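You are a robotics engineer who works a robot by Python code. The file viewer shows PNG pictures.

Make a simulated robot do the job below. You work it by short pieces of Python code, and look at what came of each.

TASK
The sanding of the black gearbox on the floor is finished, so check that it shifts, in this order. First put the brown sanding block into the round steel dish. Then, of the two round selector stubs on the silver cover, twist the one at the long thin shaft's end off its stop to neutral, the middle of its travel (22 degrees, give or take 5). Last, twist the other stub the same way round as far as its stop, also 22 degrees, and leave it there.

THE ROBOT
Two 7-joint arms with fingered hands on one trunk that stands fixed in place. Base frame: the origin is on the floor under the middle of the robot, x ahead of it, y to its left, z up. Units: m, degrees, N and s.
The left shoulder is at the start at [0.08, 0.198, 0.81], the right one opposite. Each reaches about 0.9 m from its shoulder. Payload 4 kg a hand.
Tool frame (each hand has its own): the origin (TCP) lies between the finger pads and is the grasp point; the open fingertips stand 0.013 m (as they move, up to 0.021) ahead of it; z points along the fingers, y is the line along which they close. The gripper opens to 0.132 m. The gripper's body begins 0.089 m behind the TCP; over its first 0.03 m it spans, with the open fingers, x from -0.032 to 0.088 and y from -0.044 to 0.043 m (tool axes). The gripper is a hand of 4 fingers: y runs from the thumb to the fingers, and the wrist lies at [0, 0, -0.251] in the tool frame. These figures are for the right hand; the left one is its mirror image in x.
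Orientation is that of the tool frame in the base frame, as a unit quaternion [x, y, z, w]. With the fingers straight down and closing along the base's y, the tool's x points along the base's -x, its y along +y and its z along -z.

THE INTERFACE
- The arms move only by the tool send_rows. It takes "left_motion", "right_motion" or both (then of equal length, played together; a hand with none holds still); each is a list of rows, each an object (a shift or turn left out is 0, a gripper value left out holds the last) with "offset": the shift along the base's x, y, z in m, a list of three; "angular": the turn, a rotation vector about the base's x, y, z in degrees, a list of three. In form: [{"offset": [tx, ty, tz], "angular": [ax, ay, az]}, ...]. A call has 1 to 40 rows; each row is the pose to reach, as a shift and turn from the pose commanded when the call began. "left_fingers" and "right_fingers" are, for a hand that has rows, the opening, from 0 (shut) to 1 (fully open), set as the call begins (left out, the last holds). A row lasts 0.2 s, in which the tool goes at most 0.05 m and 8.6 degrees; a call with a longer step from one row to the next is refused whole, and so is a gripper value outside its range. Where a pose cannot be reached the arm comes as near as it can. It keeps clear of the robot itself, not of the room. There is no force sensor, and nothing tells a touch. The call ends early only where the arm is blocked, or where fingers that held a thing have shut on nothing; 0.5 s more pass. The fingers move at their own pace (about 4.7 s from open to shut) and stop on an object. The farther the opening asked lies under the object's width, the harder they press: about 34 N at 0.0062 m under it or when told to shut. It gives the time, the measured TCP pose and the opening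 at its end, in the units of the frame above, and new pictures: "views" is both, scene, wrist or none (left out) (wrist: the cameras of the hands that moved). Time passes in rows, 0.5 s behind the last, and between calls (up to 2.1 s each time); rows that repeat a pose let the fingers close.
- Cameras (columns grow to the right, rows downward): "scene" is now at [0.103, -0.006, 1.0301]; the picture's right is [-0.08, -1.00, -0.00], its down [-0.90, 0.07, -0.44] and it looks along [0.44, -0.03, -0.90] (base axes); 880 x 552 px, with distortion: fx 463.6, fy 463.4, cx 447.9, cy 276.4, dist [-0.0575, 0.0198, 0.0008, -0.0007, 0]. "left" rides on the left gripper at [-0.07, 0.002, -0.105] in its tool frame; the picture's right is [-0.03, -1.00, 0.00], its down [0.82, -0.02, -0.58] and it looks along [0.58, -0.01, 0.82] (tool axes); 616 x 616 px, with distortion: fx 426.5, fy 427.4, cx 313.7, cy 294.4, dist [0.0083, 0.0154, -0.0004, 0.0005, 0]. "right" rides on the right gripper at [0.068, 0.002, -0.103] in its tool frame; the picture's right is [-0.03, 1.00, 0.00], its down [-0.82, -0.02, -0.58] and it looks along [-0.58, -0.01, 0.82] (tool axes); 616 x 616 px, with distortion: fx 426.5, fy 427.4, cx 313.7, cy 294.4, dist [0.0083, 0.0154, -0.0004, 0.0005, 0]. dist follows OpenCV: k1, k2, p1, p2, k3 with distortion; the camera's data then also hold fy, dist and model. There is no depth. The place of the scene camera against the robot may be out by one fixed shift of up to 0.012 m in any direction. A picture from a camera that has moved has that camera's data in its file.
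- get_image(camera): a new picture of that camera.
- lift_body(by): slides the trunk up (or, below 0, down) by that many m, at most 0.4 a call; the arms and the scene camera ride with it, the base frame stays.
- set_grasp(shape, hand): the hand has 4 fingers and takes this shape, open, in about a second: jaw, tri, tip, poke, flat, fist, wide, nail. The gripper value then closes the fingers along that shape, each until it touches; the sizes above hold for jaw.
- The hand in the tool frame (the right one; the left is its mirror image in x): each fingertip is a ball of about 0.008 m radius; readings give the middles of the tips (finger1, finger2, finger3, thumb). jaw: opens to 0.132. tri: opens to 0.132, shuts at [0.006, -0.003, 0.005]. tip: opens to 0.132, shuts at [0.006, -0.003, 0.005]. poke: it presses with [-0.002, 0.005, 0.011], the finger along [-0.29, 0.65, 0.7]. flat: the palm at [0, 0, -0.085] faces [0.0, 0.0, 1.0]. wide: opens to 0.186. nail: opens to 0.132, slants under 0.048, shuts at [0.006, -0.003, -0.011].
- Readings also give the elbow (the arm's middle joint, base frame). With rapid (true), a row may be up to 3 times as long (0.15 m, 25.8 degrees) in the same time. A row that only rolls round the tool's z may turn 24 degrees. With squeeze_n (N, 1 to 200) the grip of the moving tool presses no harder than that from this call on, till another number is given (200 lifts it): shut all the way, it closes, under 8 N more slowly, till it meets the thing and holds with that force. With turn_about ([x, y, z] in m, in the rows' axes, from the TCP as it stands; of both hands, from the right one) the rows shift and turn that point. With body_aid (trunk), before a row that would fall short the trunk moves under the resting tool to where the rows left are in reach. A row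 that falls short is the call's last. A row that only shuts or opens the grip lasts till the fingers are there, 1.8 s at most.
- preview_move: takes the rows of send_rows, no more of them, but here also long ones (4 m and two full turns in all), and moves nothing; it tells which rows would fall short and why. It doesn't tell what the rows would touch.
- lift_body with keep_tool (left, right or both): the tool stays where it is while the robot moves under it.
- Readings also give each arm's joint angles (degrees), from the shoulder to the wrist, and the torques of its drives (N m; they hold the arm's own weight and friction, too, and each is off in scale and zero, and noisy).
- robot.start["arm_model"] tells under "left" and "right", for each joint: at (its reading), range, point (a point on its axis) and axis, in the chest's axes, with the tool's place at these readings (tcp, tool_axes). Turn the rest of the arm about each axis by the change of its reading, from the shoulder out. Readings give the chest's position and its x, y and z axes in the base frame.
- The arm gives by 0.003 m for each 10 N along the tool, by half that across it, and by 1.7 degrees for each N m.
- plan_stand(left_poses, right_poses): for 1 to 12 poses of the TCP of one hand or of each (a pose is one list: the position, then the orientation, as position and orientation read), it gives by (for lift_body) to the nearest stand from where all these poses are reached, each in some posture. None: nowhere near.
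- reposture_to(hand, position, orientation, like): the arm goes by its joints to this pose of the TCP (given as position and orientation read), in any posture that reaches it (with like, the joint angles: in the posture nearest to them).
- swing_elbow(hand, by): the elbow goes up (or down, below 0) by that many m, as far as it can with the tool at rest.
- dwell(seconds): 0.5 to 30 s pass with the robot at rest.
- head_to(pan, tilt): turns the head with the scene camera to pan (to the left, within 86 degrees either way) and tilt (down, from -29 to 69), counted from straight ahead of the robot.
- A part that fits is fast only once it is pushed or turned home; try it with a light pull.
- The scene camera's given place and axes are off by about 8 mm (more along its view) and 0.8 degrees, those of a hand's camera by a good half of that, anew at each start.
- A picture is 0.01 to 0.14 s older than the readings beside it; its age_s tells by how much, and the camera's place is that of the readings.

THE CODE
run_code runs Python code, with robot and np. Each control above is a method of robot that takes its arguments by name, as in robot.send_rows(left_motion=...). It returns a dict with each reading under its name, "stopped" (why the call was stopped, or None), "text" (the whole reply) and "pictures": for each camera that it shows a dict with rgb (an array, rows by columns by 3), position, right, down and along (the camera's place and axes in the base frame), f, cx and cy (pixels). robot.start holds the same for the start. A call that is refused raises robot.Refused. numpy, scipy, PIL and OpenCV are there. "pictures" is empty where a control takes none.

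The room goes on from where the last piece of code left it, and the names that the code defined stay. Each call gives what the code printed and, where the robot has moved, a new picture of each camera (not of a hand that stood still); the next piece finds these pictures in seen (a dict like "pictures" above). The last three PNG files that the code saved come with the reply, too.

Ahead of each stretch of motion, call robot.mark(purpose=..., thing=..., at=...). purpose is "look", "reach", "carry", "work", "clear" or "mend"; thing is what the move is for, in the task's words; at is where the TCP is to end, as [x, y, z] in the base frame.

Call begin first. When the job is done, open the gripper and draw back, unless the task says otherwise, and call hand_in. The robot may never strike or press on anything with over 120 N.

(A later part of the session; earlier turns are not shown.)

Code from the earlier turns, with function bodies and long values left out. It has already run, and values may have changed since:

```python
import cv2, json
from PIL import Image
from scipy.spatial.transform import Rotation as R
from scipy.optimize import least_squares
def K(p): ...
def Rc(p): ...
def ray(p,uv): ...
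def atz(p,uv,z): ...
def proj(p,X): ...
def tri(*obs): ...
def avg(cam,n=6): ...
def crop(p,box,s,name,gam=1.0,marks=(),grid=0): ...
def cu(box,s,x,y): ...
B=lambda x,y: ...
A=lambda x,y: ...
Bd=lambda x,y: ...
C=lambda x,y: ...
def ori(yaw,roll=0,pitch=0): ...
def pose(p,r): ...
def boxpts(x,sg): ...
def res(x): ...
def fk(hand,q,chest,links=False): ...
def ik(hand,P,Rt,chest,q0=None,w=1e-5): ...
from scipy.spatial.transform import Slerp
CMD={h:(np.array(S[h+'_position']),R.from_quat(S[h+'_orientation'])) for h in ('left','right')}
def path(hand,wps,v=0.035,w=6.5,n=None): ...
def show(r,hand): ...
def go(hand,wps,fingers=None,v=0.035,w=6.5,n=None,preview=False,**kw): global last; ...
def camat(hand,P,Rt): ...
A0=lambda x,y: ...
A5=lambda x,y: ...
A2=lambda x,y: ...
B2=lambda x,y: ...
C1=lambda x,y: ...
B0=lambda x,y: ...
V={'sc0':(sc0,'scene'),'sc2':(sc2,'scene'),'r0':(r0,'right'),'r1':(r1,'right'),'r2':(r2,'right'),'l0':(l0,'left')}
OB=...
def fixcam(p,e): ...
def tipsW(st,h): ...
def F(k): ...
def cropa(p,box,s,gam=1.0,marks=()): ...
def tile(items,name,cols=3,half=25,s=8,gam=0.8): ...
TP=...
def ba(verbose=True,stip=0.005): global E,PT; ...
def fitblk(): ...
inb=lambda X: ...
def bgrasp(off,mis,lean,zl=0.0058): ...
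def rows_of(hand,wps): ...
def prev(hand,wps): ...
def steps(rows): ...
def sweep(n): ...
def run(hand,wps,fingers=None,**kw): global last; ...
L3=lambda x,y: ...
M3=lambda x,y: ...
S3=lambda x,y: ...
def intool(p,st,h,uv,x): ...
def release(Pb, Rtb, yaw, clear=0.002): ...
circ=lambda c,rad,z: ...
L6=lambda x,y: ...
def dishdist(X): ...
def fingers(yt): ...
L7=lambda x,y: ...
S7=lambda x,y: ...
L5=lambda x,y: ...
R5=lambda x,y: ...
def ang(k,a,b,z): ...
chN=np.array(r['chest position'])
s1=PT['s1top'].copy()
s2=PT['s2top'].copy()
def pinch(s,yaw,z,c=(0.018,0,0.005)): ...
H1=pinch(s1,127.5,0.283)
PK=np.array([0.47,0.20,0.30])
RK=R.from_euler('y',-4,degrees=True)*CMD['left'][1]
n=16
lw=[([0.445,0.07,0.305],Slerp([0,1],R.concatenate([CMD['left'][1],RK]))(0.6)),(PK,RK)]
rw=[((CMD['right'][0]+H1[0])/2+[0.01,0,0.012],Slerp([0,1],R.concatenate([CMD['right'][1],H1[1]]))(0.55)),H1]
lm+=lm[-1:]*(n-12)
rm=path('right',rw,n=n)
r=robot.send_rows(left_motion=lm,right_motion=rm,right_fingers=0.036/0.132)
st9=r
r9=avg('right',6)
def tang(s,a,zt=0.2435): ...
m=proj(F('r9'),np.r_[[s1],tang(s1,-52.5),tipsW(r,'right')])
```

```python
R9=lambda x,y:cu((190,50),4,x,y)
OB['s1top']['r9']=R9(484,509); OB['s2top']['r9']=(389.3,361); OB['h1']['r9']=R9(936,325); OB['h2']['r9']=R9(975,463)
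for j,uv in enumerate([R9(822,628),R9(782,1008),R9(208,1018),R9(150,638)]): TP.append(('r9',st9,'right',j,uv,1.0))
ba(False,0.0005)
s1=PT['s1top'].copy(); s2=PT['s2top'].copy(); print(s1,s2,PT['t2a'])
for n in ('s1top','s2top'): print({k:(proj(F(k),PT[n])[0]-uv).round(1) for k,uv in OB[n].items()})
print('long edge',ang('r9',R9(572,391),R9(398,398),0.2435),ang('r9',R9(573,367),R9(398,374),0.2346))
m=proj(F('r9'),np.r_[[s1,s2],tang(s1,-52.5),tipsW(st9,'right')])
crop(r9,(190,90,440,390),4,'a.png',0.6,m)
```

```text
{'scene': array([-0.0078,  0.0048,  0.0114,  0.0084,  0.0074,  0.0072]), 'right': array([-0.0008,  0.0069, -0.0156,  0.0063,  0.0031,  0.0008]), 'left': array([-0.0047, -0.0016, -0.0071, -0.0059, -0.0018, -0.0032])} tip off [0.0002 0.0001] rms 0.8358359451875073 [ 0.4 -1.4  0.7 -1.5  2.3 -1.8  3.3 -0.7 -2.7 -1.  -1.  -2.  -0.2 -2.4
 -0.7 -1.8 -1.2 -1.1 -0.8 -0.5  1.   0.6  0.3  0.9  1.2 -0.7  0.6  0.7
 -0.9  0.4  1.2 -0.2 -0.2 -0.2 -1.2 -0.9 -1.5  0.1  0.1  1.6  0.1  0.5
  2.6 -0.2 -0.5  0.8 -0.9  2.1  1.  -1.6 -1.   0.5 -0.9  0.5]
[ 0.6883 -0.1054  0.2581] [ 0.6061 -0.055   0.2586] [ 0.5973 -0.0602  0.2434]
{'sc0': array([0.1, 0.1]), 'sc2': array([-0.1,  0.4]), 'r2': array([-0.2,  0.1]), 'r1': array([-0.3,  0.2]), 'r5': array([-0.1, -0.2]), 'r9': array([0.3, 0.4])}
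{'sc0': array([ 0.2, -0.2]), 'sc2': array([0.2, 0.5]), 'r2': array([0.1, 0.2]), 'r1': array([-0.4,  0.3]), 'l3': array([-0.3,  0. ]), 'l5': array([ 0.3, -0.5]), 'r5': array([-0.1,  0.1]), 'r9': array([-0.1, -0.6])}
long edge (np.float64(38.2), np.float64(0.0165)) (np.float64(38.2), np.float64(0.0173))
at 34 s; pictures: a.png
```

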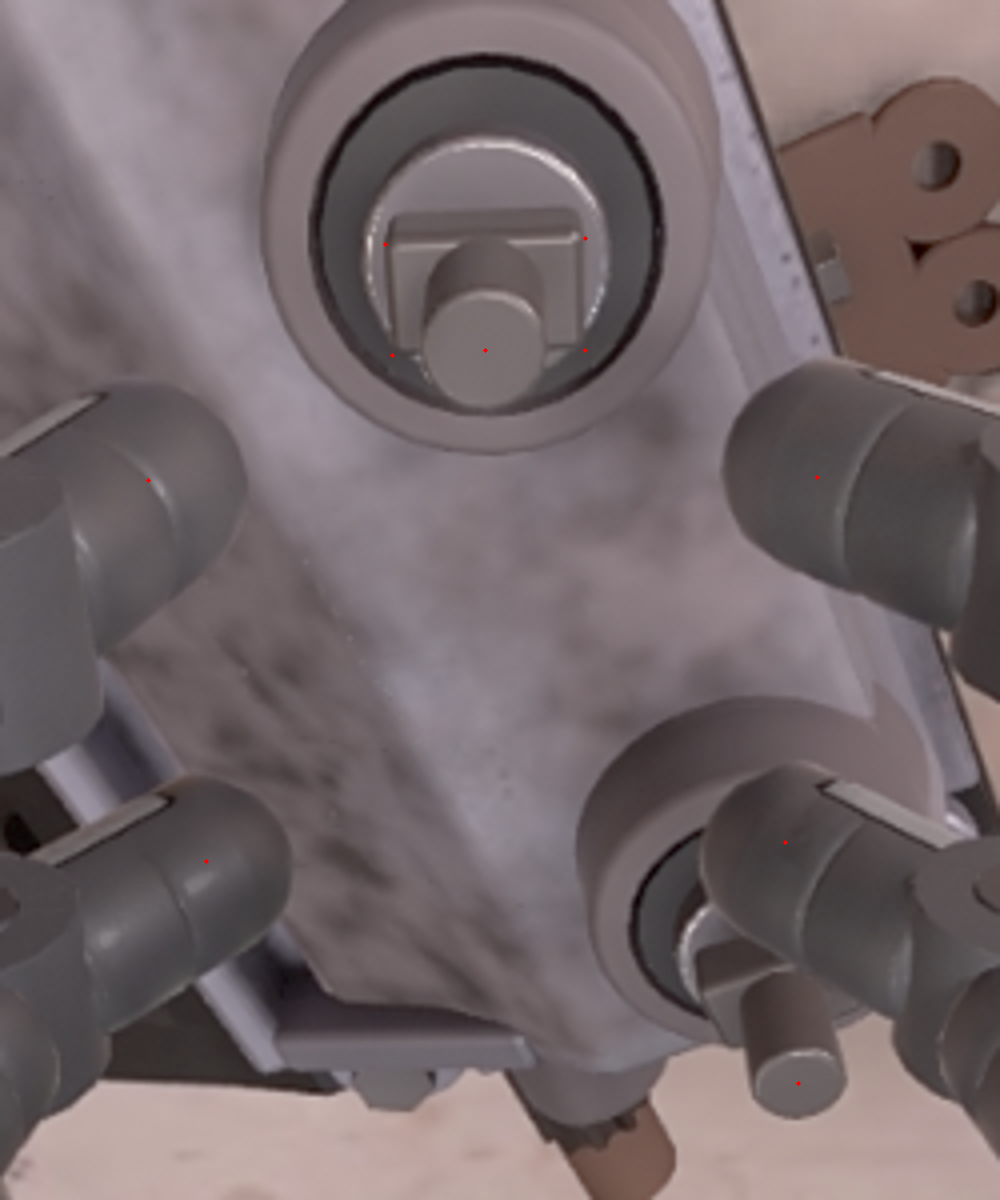

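```python
Y1=128.0; ZG=0.2418
corr=np.array([0,-0.0006,-0.0005])
G=pinch(s1+corr,Y1,ZG+corr[2])
r=go('right',[G],v=0.012)
def pin(r,s):
    T=tipsW(r,'right'); m=(T[0]+T[3])/2; d=T[3]-T[0]
    print('  pinch mid-stub',(m-[s[0],s[1],0]).round(4),'dir',np.degrees(np.arctan2(d[1],d[0])).round(1),'gap',(np.linalg.norm(d)-0.016).round(4),'z',T[[0,3],2])
    return m
pin(r,s1); r10=avg('right',4); V['r10']=(r10,'right')
crop(r10,(200,110,420,330),5,'a.png',0.6,proj(F('r10'),np.r_[[s1],tang(s1,-51.8),tipsW(r,'right')]))
```

```text
right t 35.5 stopped None pos [ 0.6757 -0.0901  0.2466] ypr [127.79   0.05  -0.15] err [-0.0015  0.0017  0.0003] [ 0.05 -0.15 -0.21] grip 0.036
  q [-10.2, 48.4, 31.4, 19.9, 137.1, 123.6, -70.6] tau [0.97, 24.3, 9.84, 4.82, -0.05, 0.05, -0.02] chest [0.0008, -0.0, 0.5891] tips [[0.0177, 0.0259, 0.0045], [-0.0178, 0.0262, 0.0057], [-0.0183, -0.0259, 0.0055], [0.0184, -0.0259, 0.0053]]
  pinch mid-stub [-0.0015  0.001   0.2417] dir 37.0 gap 0.0358 z [0.242  0.2414]
at 36 s; pictures: scene, right, a.png
```

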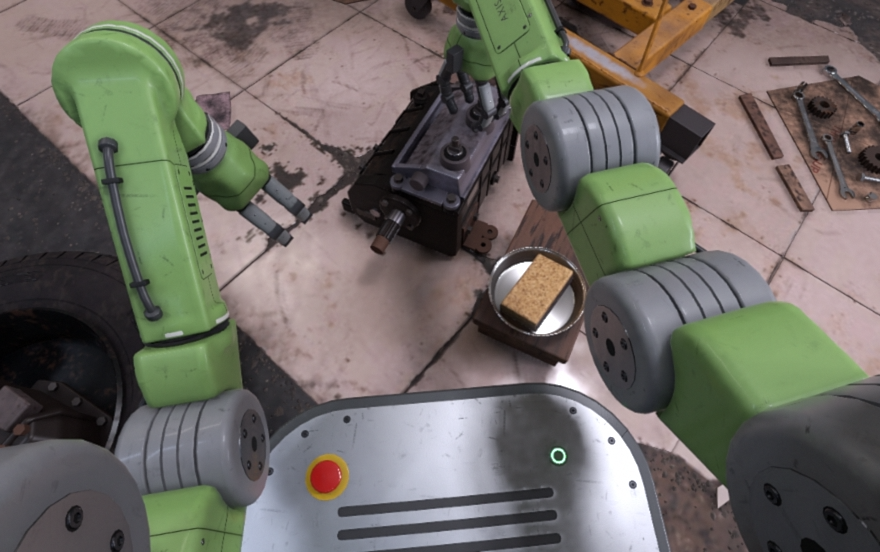

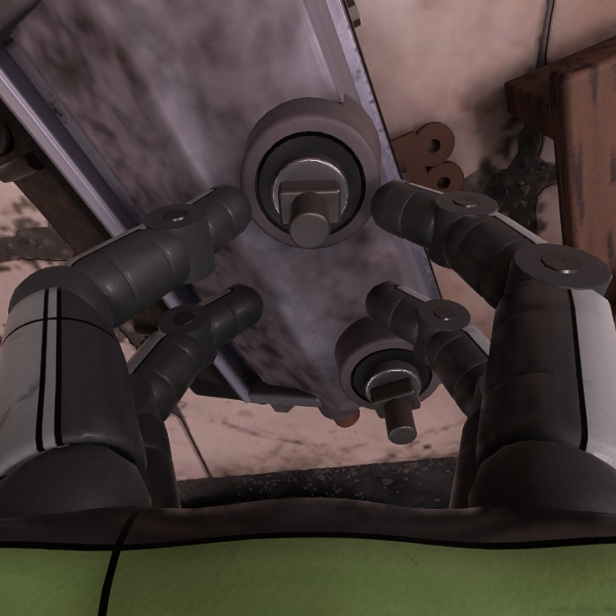

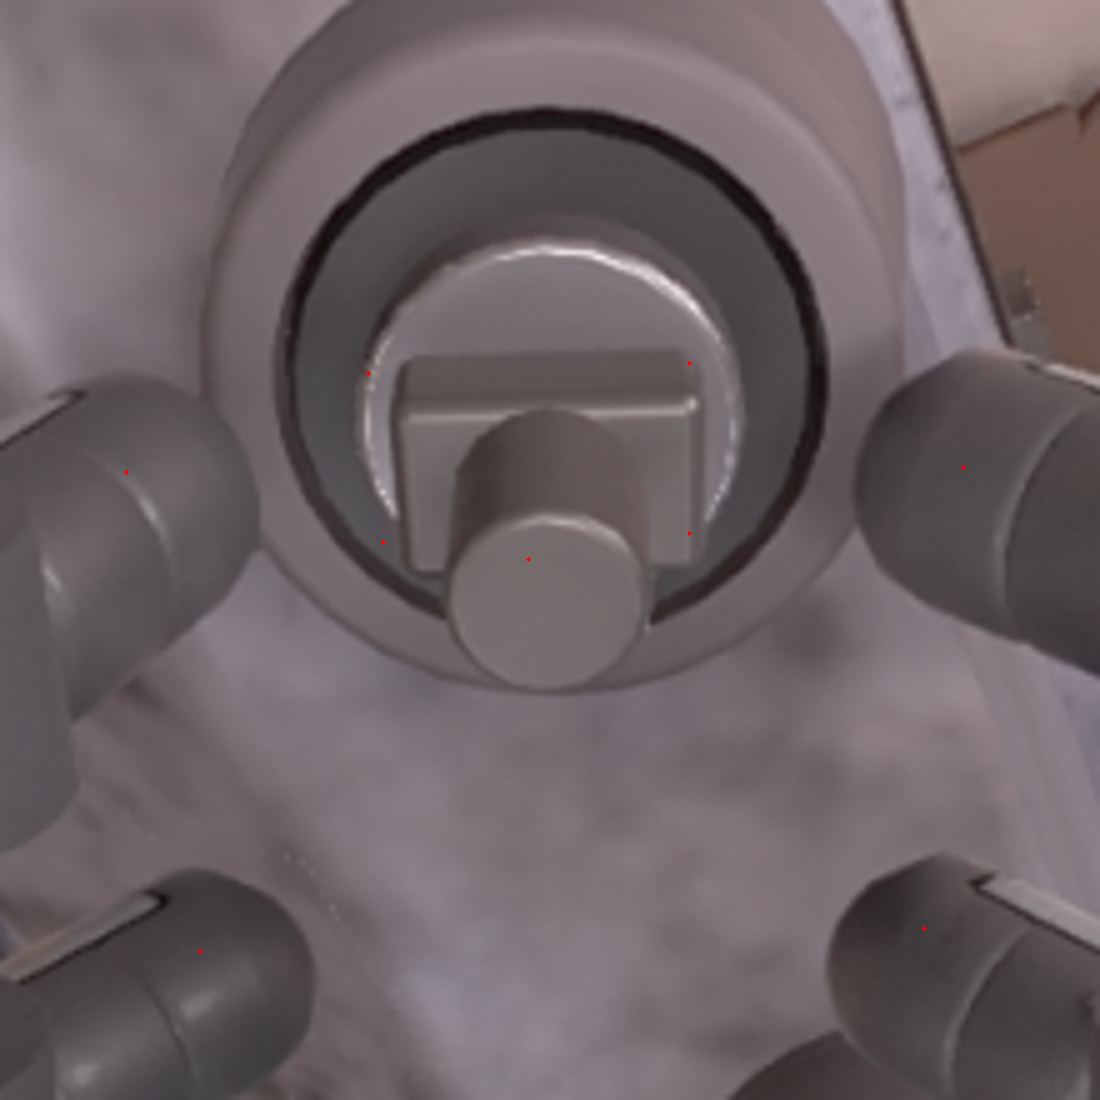

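```python
st10=r
r=run('right',[G]*2,fingers=0.006/0.132,squeeze_n=30)
pin(r,s1); r11=avg('right',4); V['r11']=(r11,'right'); st11=r
crop(r11,(200,110,420,330),5,'a.png',0.6)
```

```text
right t 36.7 stopped None pos [ 0.6764 -0.0898  0.2453] ypr [127.79  -0.05  -0.1 ] err [-0.0008  0.002  -0.001 ] [ 0.1  -0.05 -0.21] grip 0.0154
  q [-10.2, 48.6, 31.2, 19.8, 137.1, 123.5, -70.6] tau [1.19, 26.58, 10.0, 4.74, -0.08, 0.1, -0.04] chest [0.001, -0.0, 0.5891] tips [[0.0181, 0.0139, 0.0035], [-0.018, 0.0052, 0.0], [-0.0174, -0.0051, 0.0002], [0.0193, -0.0134, 0.0039]]
  pinch mid-stub [-0.0006  0.0006  0.2416] dir 35.3 gap 0.0113 z [0.2418 0.2414]
at 37 s; pictures: scene, right, a.png
```

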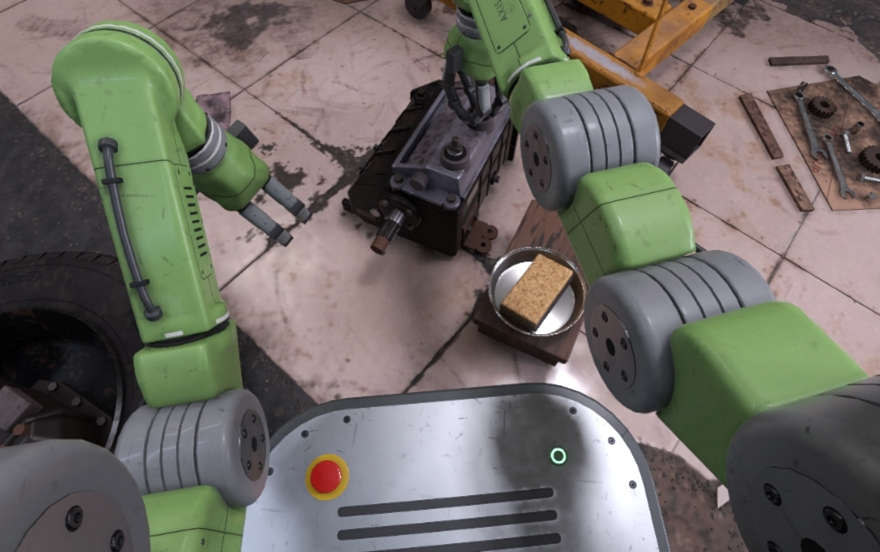

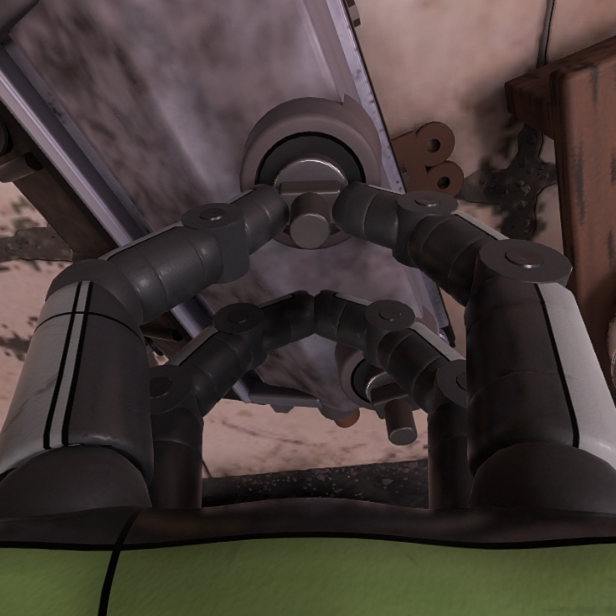

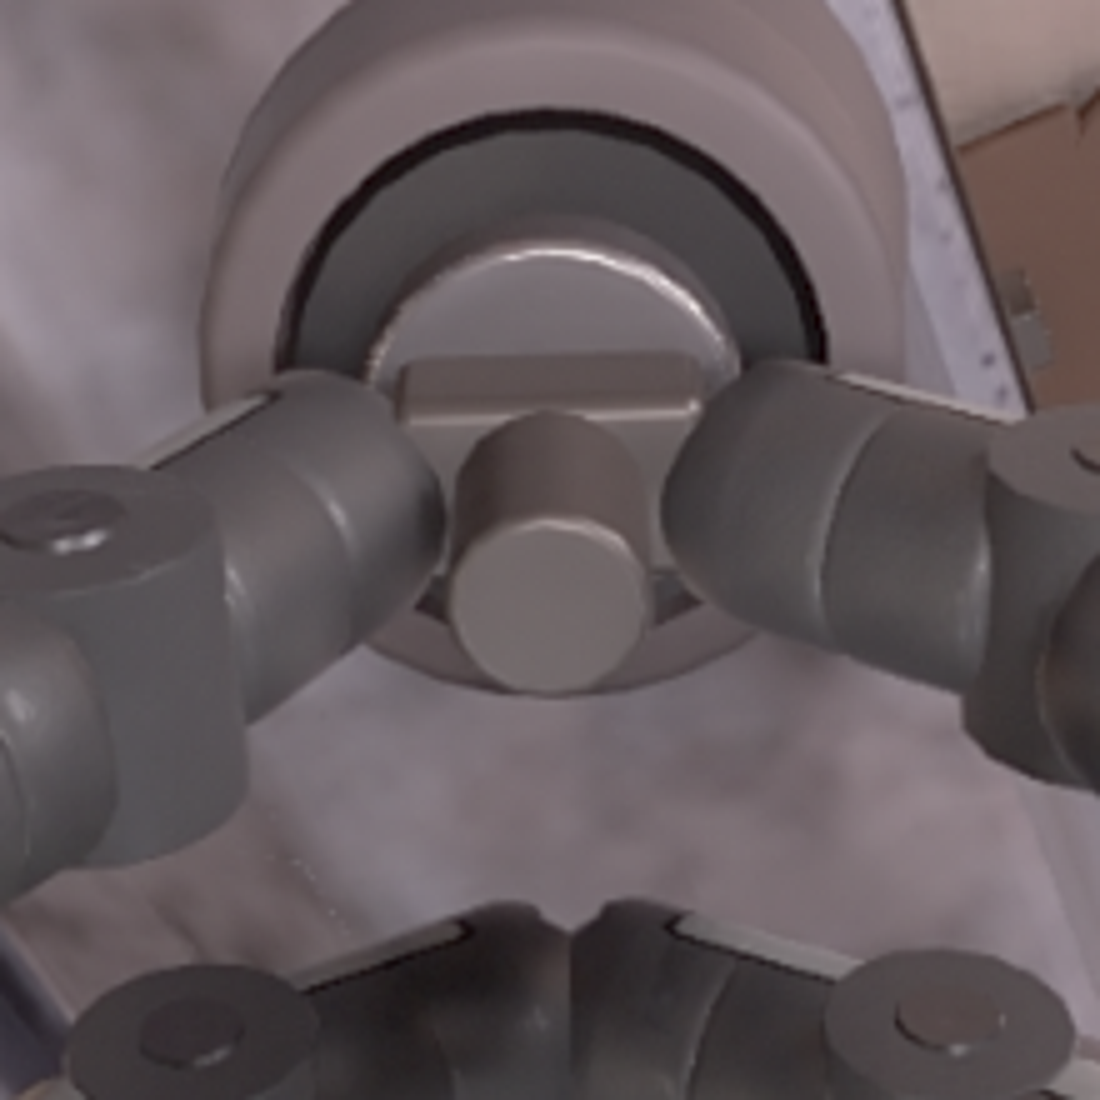

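```python
def twist(s,y0,y1,step=2.2,**kw):
    n=max(2,int(np.ceil(abs(y1-y0)/step)))
    return run('right',[pinch(s+corr,y,ZG+corr[2]) for y in np.linspace(y0,y1,n+1)[1:]],**kw)
robot.mark(purpose='work',thing='selector stub at the long thin shaft end',at=pinch(s1,Y1+22,ZG)[0].tolist())
r=twist(s1,Y1,Y1+11)
pin(r,s1); r12=avg('right',4); V['r12']=(r12,'right')
crop(r12,(200,110,420,330),5,'a.png',0.6)
```

```text
right t 38.0 stopped None pos [ 0.6736 -0.0926  0.2468] ypr [138.53  -0.43   0.16] err [-0.0011  0.0016  0.0005] [ 0.16  0.43 -0.47] grip 0.0147
  q [-9.9, 48.3, 32.8, 17.8, 137.5, 123.1, -81.4] tau [2.96, 27.13, 10.34, 5.13, -0.49, -0.66, -0.24] chest [0.0008, 0.0001, 0.5892] tips [[0.0181, 0.0139, 0.0035], [-0.0174, 0.0051, 0.0014], [-0.0176, -0.0051, 0.0012], [0.0189, -0.014, 0.0034]]
  pinch mid-stub [-0.0008  0.0006  0.2432] dir 46.9 gap 0.0119 z [0.2432 0.2432]
at 38 s; pictures: scene, right, a.png
```

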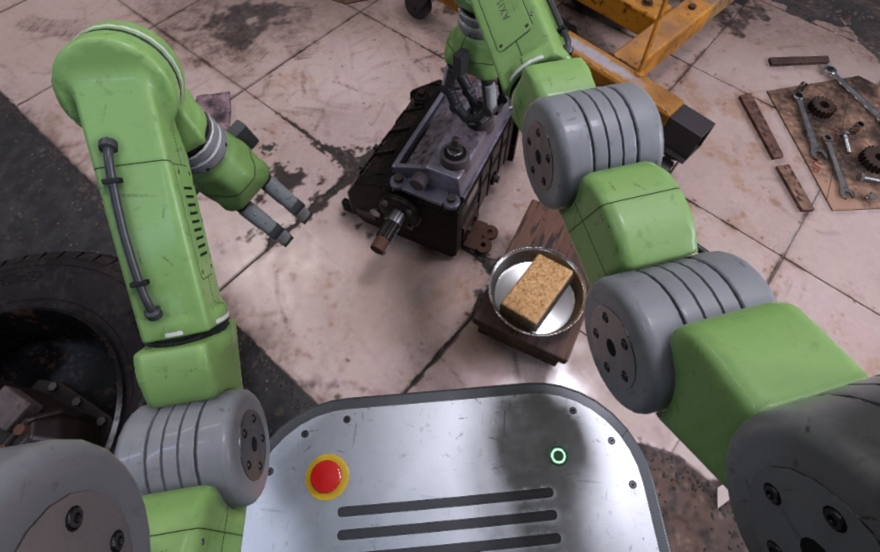

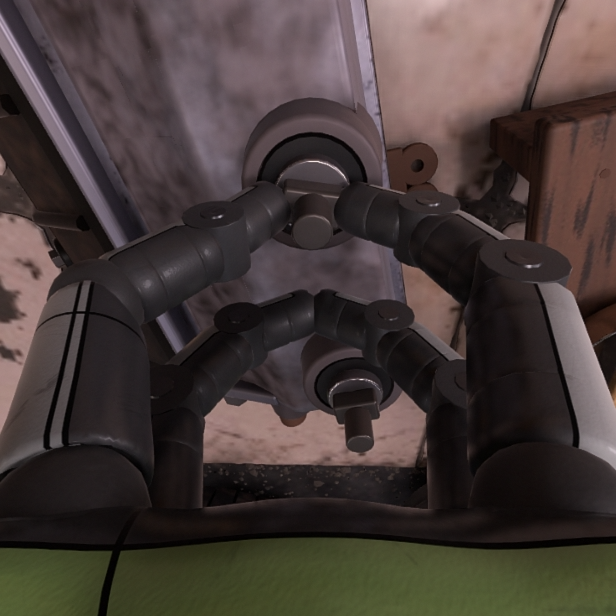

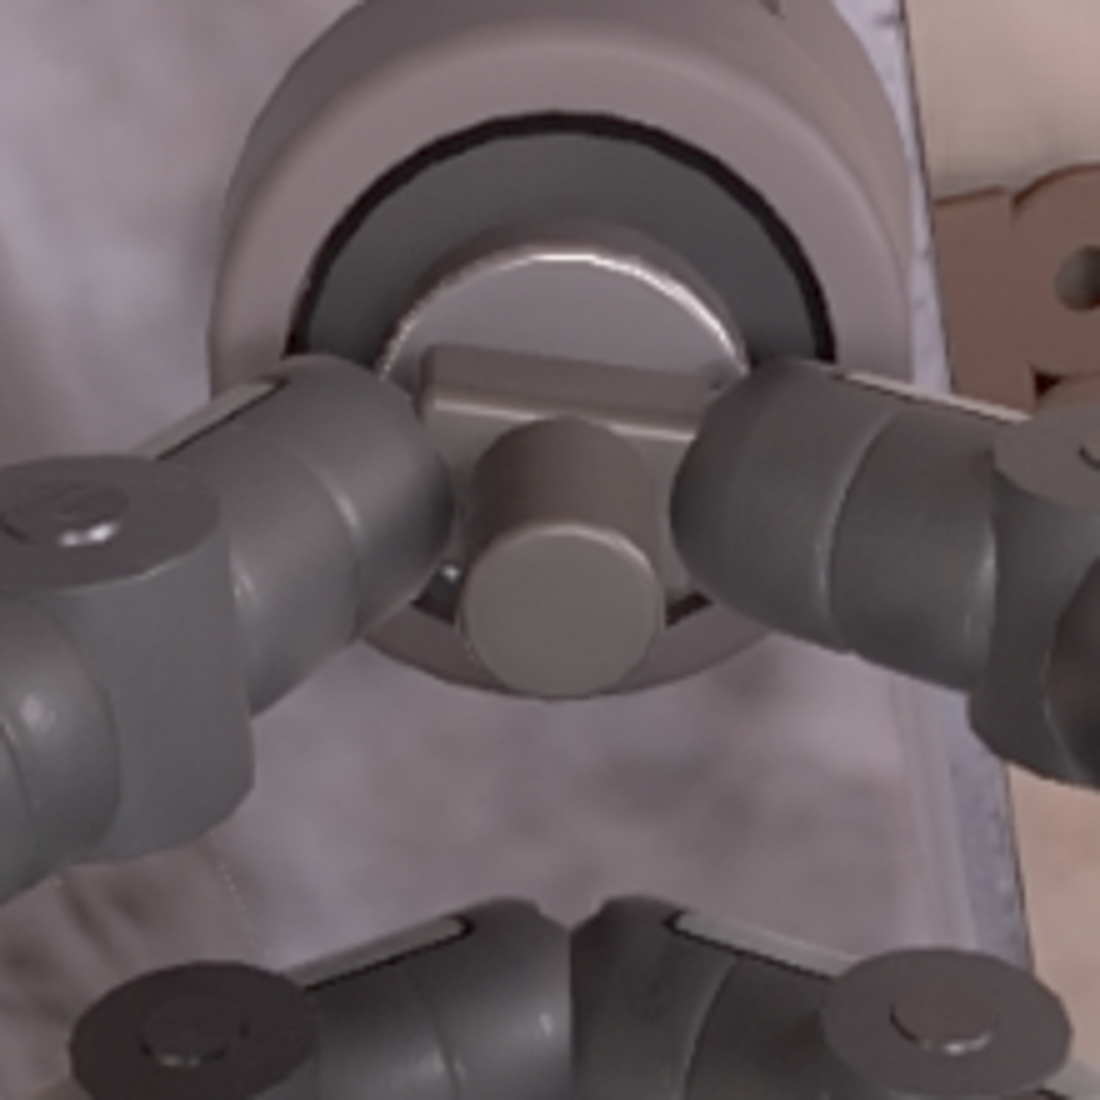

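```python
from scipy.ndimage import map_coordinates, gaussian_filter
def rect(p,c,z,yaw,half=0.02,n=400):
    g=np.linspace(-half,half,n); U,Vv=np.meshgrid(g,-g); Q=R.from_euler('z',yaw,degrees=True)
    X=Q.apply(np.c_[U.ravel(),Vv.ravel(),np.zeros(n*n)])+[c[0],c[1],z]; uv=proj(p,X).astype(np.float32)
    return cv2.remap(np.asarray(p['rgb'],np.float32),uv[:,0].reshape(n,n),uv[:,1].reshape(n,n),cv2.INTER_CUBIC)
def edge(p,a,b,z,kind='ridge',w=3):
    g=gaussian_filter(np.asarray(p['rgb'],float).mean(2),0.6); pts=[]
    a=np.array(a,float);b=np.array(b,float);nn=np.array([-(b-a)[1],(b-a)[0]]);nn/=np.linalg.norm(nn); t=np.arange(-w,w,0.05)
    for s in np.linspace(0,1,30):
        c=a+(b-a)*s; q=c+np.outer(t,nn); v=map_coordinates(g,[q[:,1],q[:,0]],order=3)
        pts.append(atz(p,q[np.argmax(v if kind=='ridge' else np.abs(np.gradient(v)))],z)[:2])
    pts=np.array(pts); l=cv2.fitLine((pts*1e4).astype(np.float32),cv2.DIST_HUBER,0,0.001,0.001).ravel()
    return round(float(np.degrees(np.arctan2(l[1],l[0]))%180),1)
Z=lambda x,y:cu((200,110),5,x,y)
print('before',edge(F('r10'),Z(420,357),Z(680,350),0.2346,'step',2),'gripped',edge(F('r11'),Z(420,359),Z(680,352),0.2346,'step',2),'now',edge(F('r12'),Z(445,347),Z(700,375),0.2346,'step',2))
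ims=[rect(F(k),s1,0.2435,-30.5,0.035) for k in ('r10','r11','r12')]+[rect(F(k),s2,0.2435,-30.5,0.035) for k in ('r10','r12','l5')]
Image.fromarray((255*(np.clip(np.vstack([np.hstack(ims[:3]),np.hstack(ims[3:])]),0,255)/255)**0.6).astype(np.uint8)).save('a.png')
```

```text
before 38.0 gripped 37.8 now 39.6
at 38 s; pictures: a.png
```

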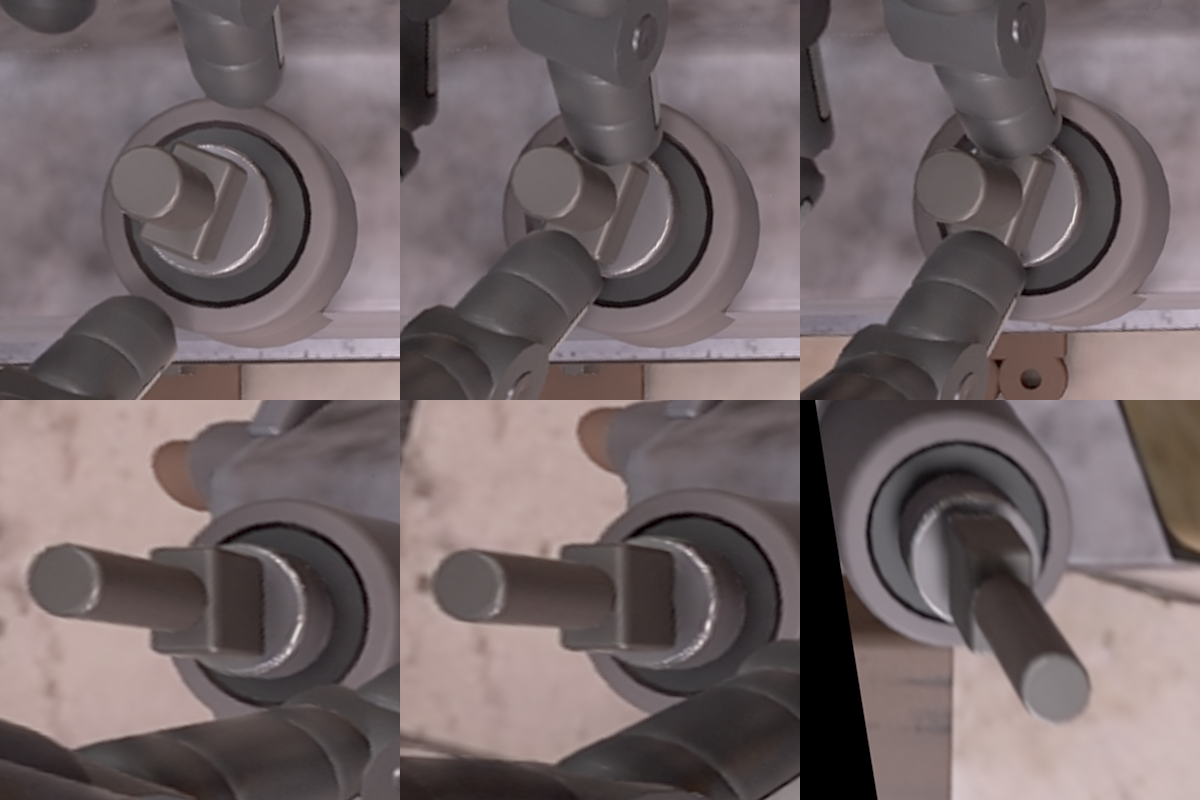

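```python
st12=r; l12=avg('left',10); sc12=avg('scene',10); V['l12']=(l12,'left'); V['sc12']=(sc12,'scene')
crop(l12,(170,420,290,520),9,'a.png',0.55,proj(F('l12'),np.r_[[s1],tipsW(r,'right')]))
crop(sc12,(435,70,515,145),12,'b.png',0.55,proj(F('sc12'),np.r_[[s1],tipsW(r,'right')]))
# stub position in the tool frame from the circles seen by the hand camera
def circfit(k,pts,rad):
    s=least_squares(lambda x:[np.linalg.norm(atz(F(k),uv,x[2])[:2]-x[:2])-rad for uv in pts],[*s1[:2],0.23]); return s.x
print('seal r9',circfit('r9',[R9(*a) for a in[(315,400),(485,220),(660,390),(365,270),(610,270),(400,548),(580,540)]],0.0177))
print('seal r10',circfit('r10',[Z(*a) for a in[(285,370),(550,117),(820,380),(360,200),(745,195),(360,555),(740,555)]],0.0177))
print(tipsW(st10,'right'),r10['position'],r11['position'],r12['position'])
```

```text
seal r9 [ 0.6889 -0.1062  0.2298]
seal r10 [ 0.6864 -0.1047  0.2293]
[[ 0.6661 -0.12    0.242 ]
 [ 0.6441 -0.0921  0.2408]
 [ 0.685  -0.0598  0.2412]
 [ 0.7075 -0.0888  0.2414]] [ 0.714  -0.1454  0.3493] [ 0.7148 -0.1455  0.3489] [ 0.7244 -0.1388  0.3477]
at 38 s; pictures: a.png, b.png
```

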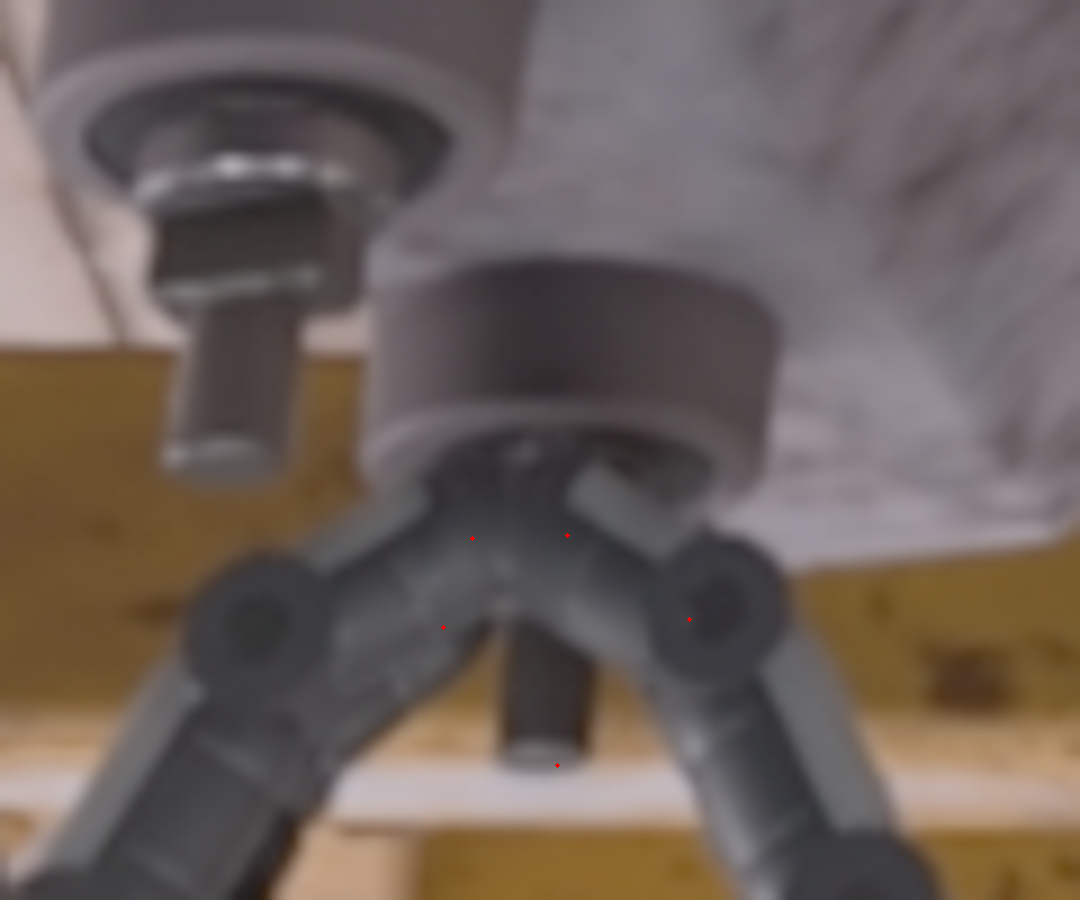

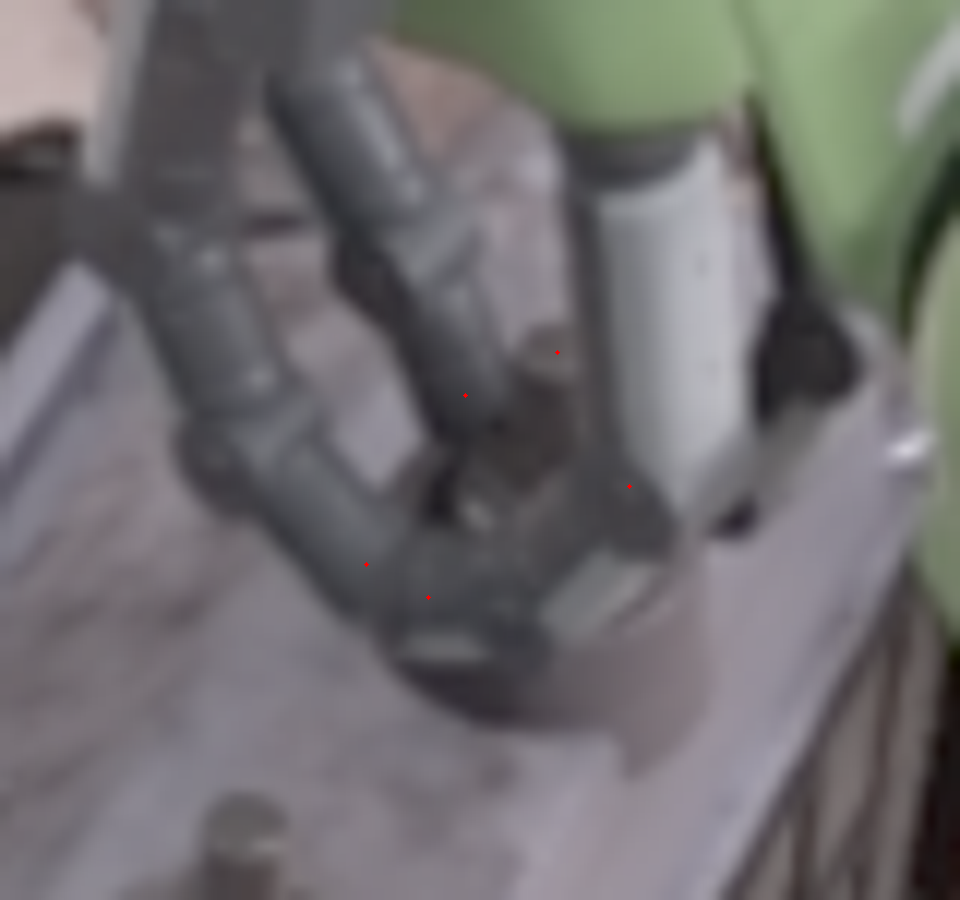

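```python
r=twist(s1,Y1+11,Y1+20,step=1.8,fingers=0.0,squeeze_n=40)
pin(r,s1); r13=avg('right',4); V['r13']=(r13,'right')
crop(r13,(200,110,420,330),5,'a.png',0.6)
```

```text
right t 39.1 stopped None pos [ 0.6733 -0.0965  0.2461] ypr [147.59  -0.41   0.24] err [ 0.0003 -0.0001 -0.0002] [ 0.02  0.47 -0.41] grip 0.0146
  q [-9.7, 47.7, 34.5, 16.4, 137.7, 122.6, -90.2] tau [1.7, 25.74, 10.04, 4.94, -0.24, -0.41, -0.04] chest [0.0008, -0.0, 0.5891] tips [[0.0181, 0.0139, 0.0035], [-0.0174, 0.0051, 0.0014], [-0.0176, -0.0051, 0.0012], [0.0179, -0.0144, 0.0045]]
  pinch mid-stub [ 0.0003 -0.0006  0.242 ] dir 58.0 gap 0.0123 z [0.2425 0.2414]
at 39 s; pictures: scene, right, a.png
```

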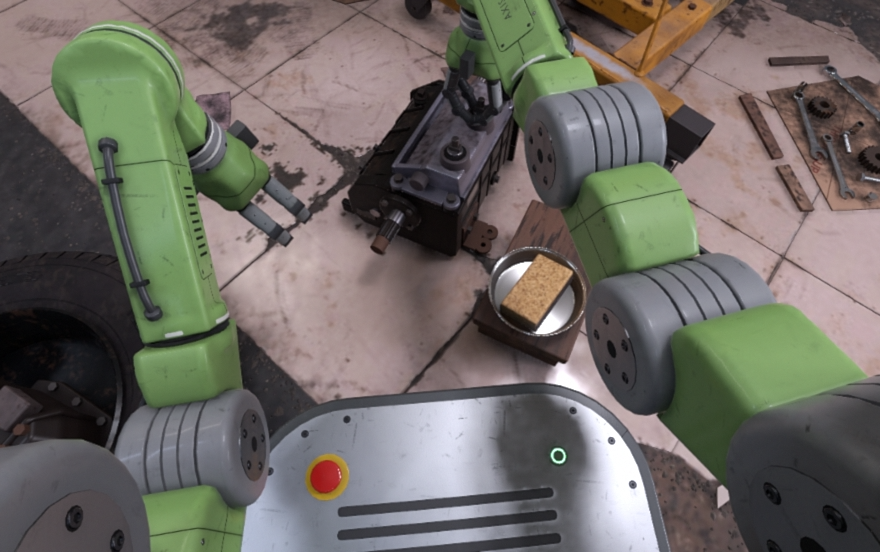

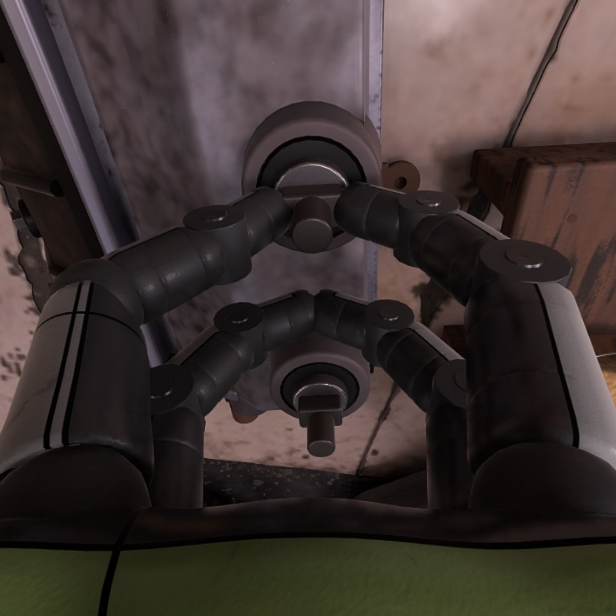

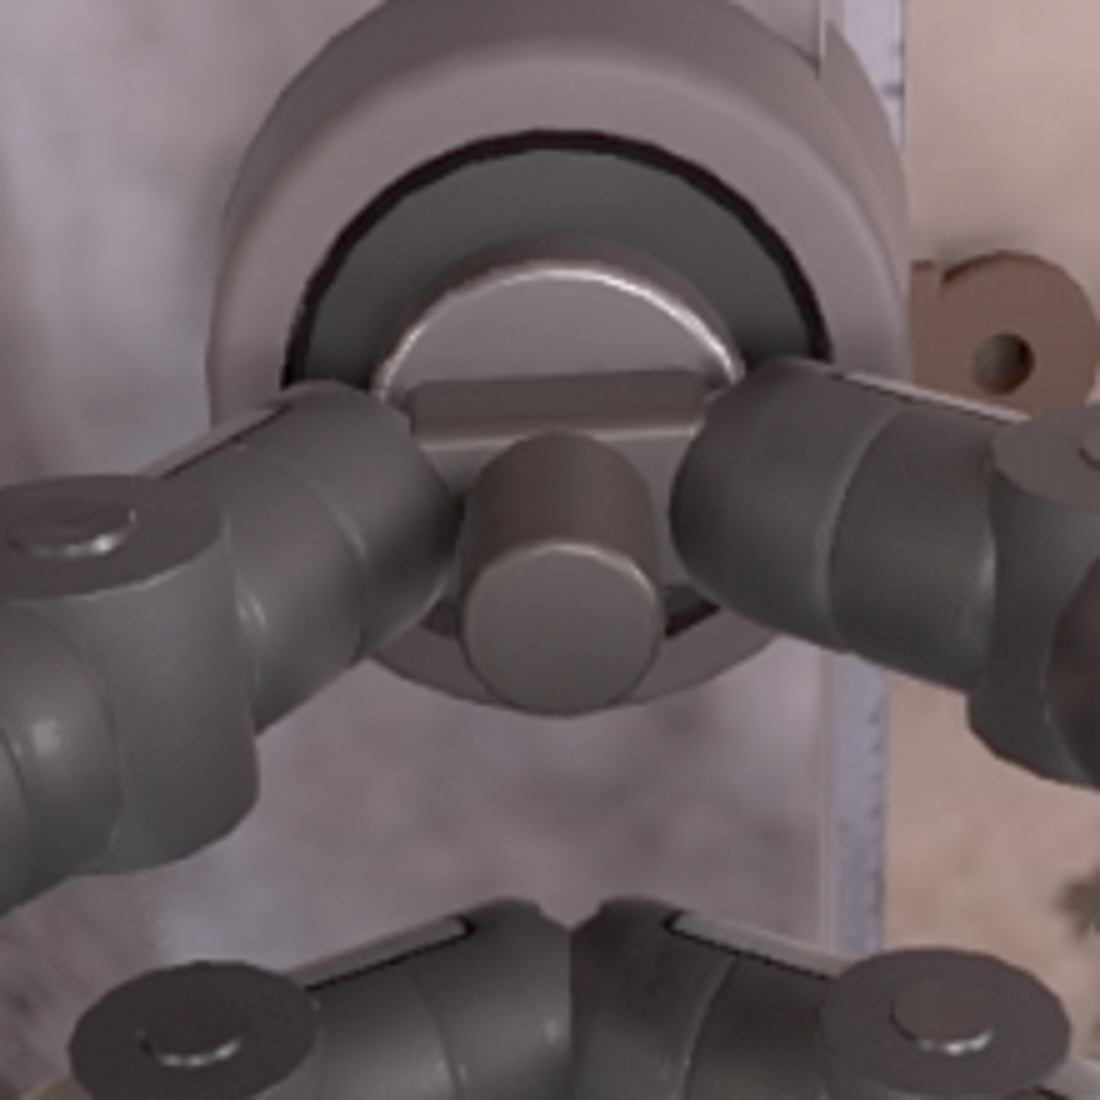

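```python
print('stub1 now',edge(F('r13'),Z(430,382),Z(690,369),0.2346,'step',2),'(start 38.0)')
print('stub2',edge(F('r13'),(305,396),(338,394.5),0.2346,'step',2))
print('cover edge',edge(F('r13'),(364,10),(364,110),0.21,'ridge',4))
ims=[rect(F('r13'),s,0.2435,-30.5,0.03,500) for s in (s2,s1)]
Image.fromarray((255*(np.clip(np.hstack(ims),0,255)/255)**0.55).astype(np.uint8)).save('a.png')
```

```text
stub1 now 59.4 (start 38.0)
stub2 59.6
cover edge 150.1
at 39 s; pictures: a.png
```

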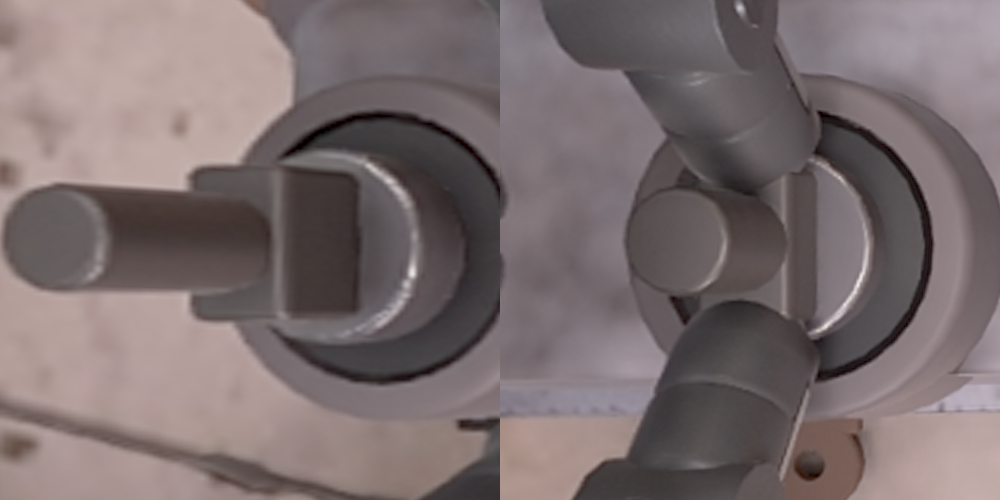

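```python
Y2=149.8
robot.mark(purpose='clear',thing='selector stub at the long thin shaft end',at=pinch(s1,148,0.275)[0].tolist())
r=run('right',[CMD['right']],fingers=0.036/0.132); pin(r,s1)
G2=pinch(s2+corr,Y2,ZG+corr[2])
wp=[pinch(s1+corr,148,0.268),pinch((s1+s2)/2,149,0.283),pinch(s2+corr,Y2,0.268),G2]
t=robot.preview_move(right_motion=path('right',wp,v=0.018))['text']; print(t)
assert t.startswith('every row') and r['right_grip_width']>0.032
robot.mark(purpose='reach',thing='the other selector stub',at=G2[0].tolist())
r=go('right',wp,v=0.018); pin(r,s2)
r14=avg('right',4); V['r14']=(r14,'right')
crop(r14,(200,110,420,330),5,'a.png',0.6)
```

```text
right t 40.5 stopped None pos [ 0.6736 -0.0966  0.2465] ypr [147.7   -0.33   0.1 ] err [ 0.0006 -0.0002  0.0002] [ 0.09  0.33 -0.3 ] grip 0.0354
  q [-9.7, 47.4, 34.8, 16.5, 137.7, 122.6, -90.4] tau [1.1, 24.77, 9.53, 4.62, 0.05, 0.0, -0.04] chest [0.0008, -0.0, 0.5891] tips [[0.0185, 0.0256, 0.005], [-0.0181, 0.0233, 0.005], [-0.0182, -0.0233, 0.0041], [0.0192, -0.0259, 0.0042]]
  pinch mid-stub [ 0.0013 -0.0012  0.2418] dir 56.9 gap 0.0355 z [0.2414 0.2421]
every row is in reach
right fingertips at the last pose, as now bent (base frame): [[0.593, -0.077, 0.242], [0.563, -0.056, 0.242], [0.586, -0.016, 0.242], [0.62, -0.033, 0.242]]
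right t 43.3 stopped None pos [ 0.5912 -0.0456  0.2475] ypr [149.98  -0.28  -0.16] err [0.0006 0.0009 0.0012] [0.28 0.16 0.18] grip 0.0364
  q [-16.5, 20.2, 61.9, 24.7, 129.2, 135.9, -94.5] tau [1.59, 19.64, 9.82, 4.73, 0.08, -0.02, -0.05] chest [0.0021, 0.0003, 0.5908] tips [[0.0185, 0.0256, 0.005], [-0.0181, 0.0259, 0.0046], [-0.0178, -0.0258, 0.0052], [0.0192, -0.0259, 0.0042]]
  pinch mid-stub [0.0015 0.0001 0.2428] dir 59.2 gap 0.0355 z [0.2423 0.2433]
at 43 s; pictures: scene, right, a.png
```

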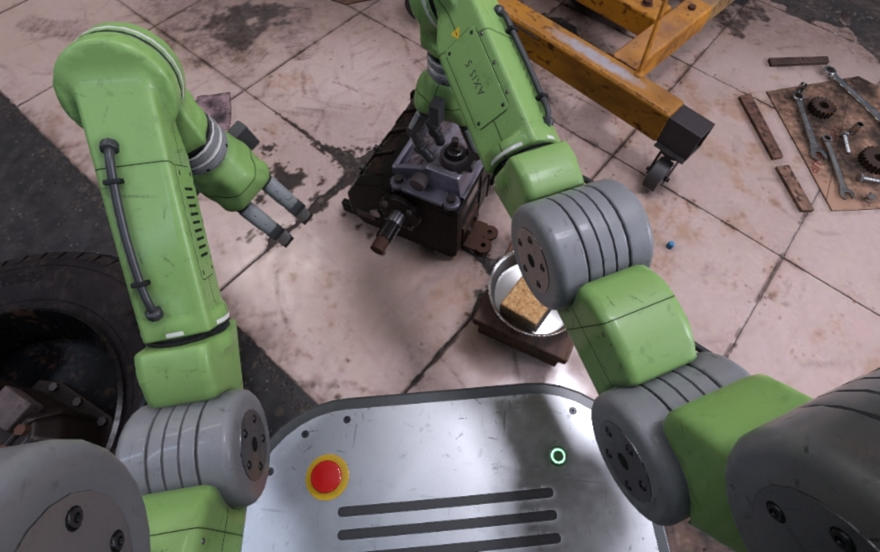

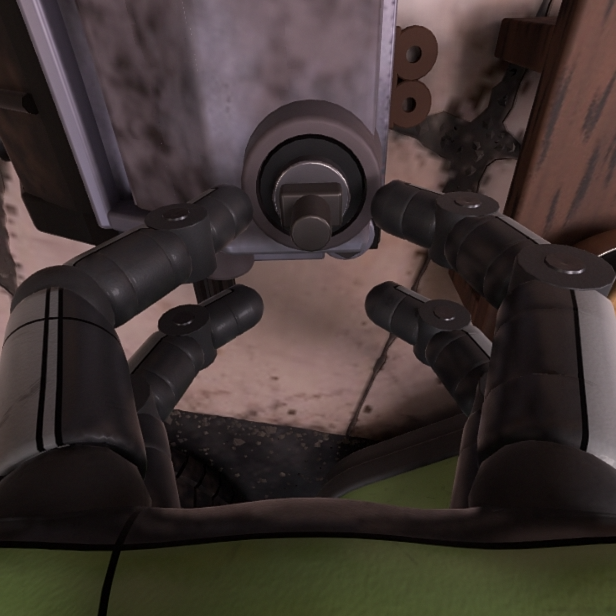

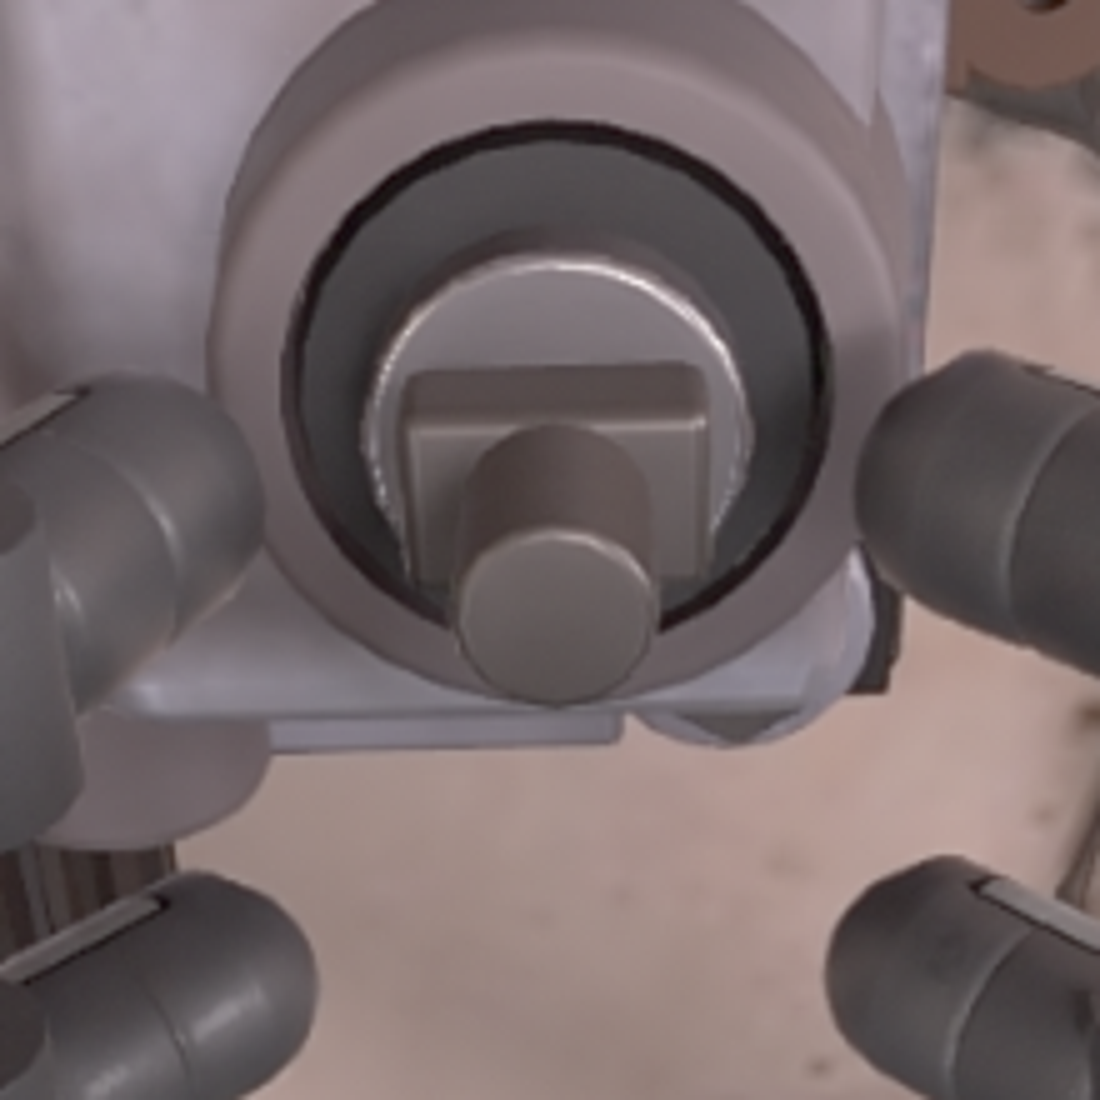

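```python
a2_0=edge(F('r14'),Z(430,369),Z(685,363),0.2346,'step',2); print('stub2 start',a2_0)
l14=avg('left',10); V['l14']=(l14,'left')
crop(l14,(170,420,290,520),9,'a.png',0.55,proj(F('l14'),np.r_[[s1],tang(s1,-30.2)])+[-1.3,-1.0])
```

```text
stub2 start 60.3
at 43 s; pictures: a.png
```

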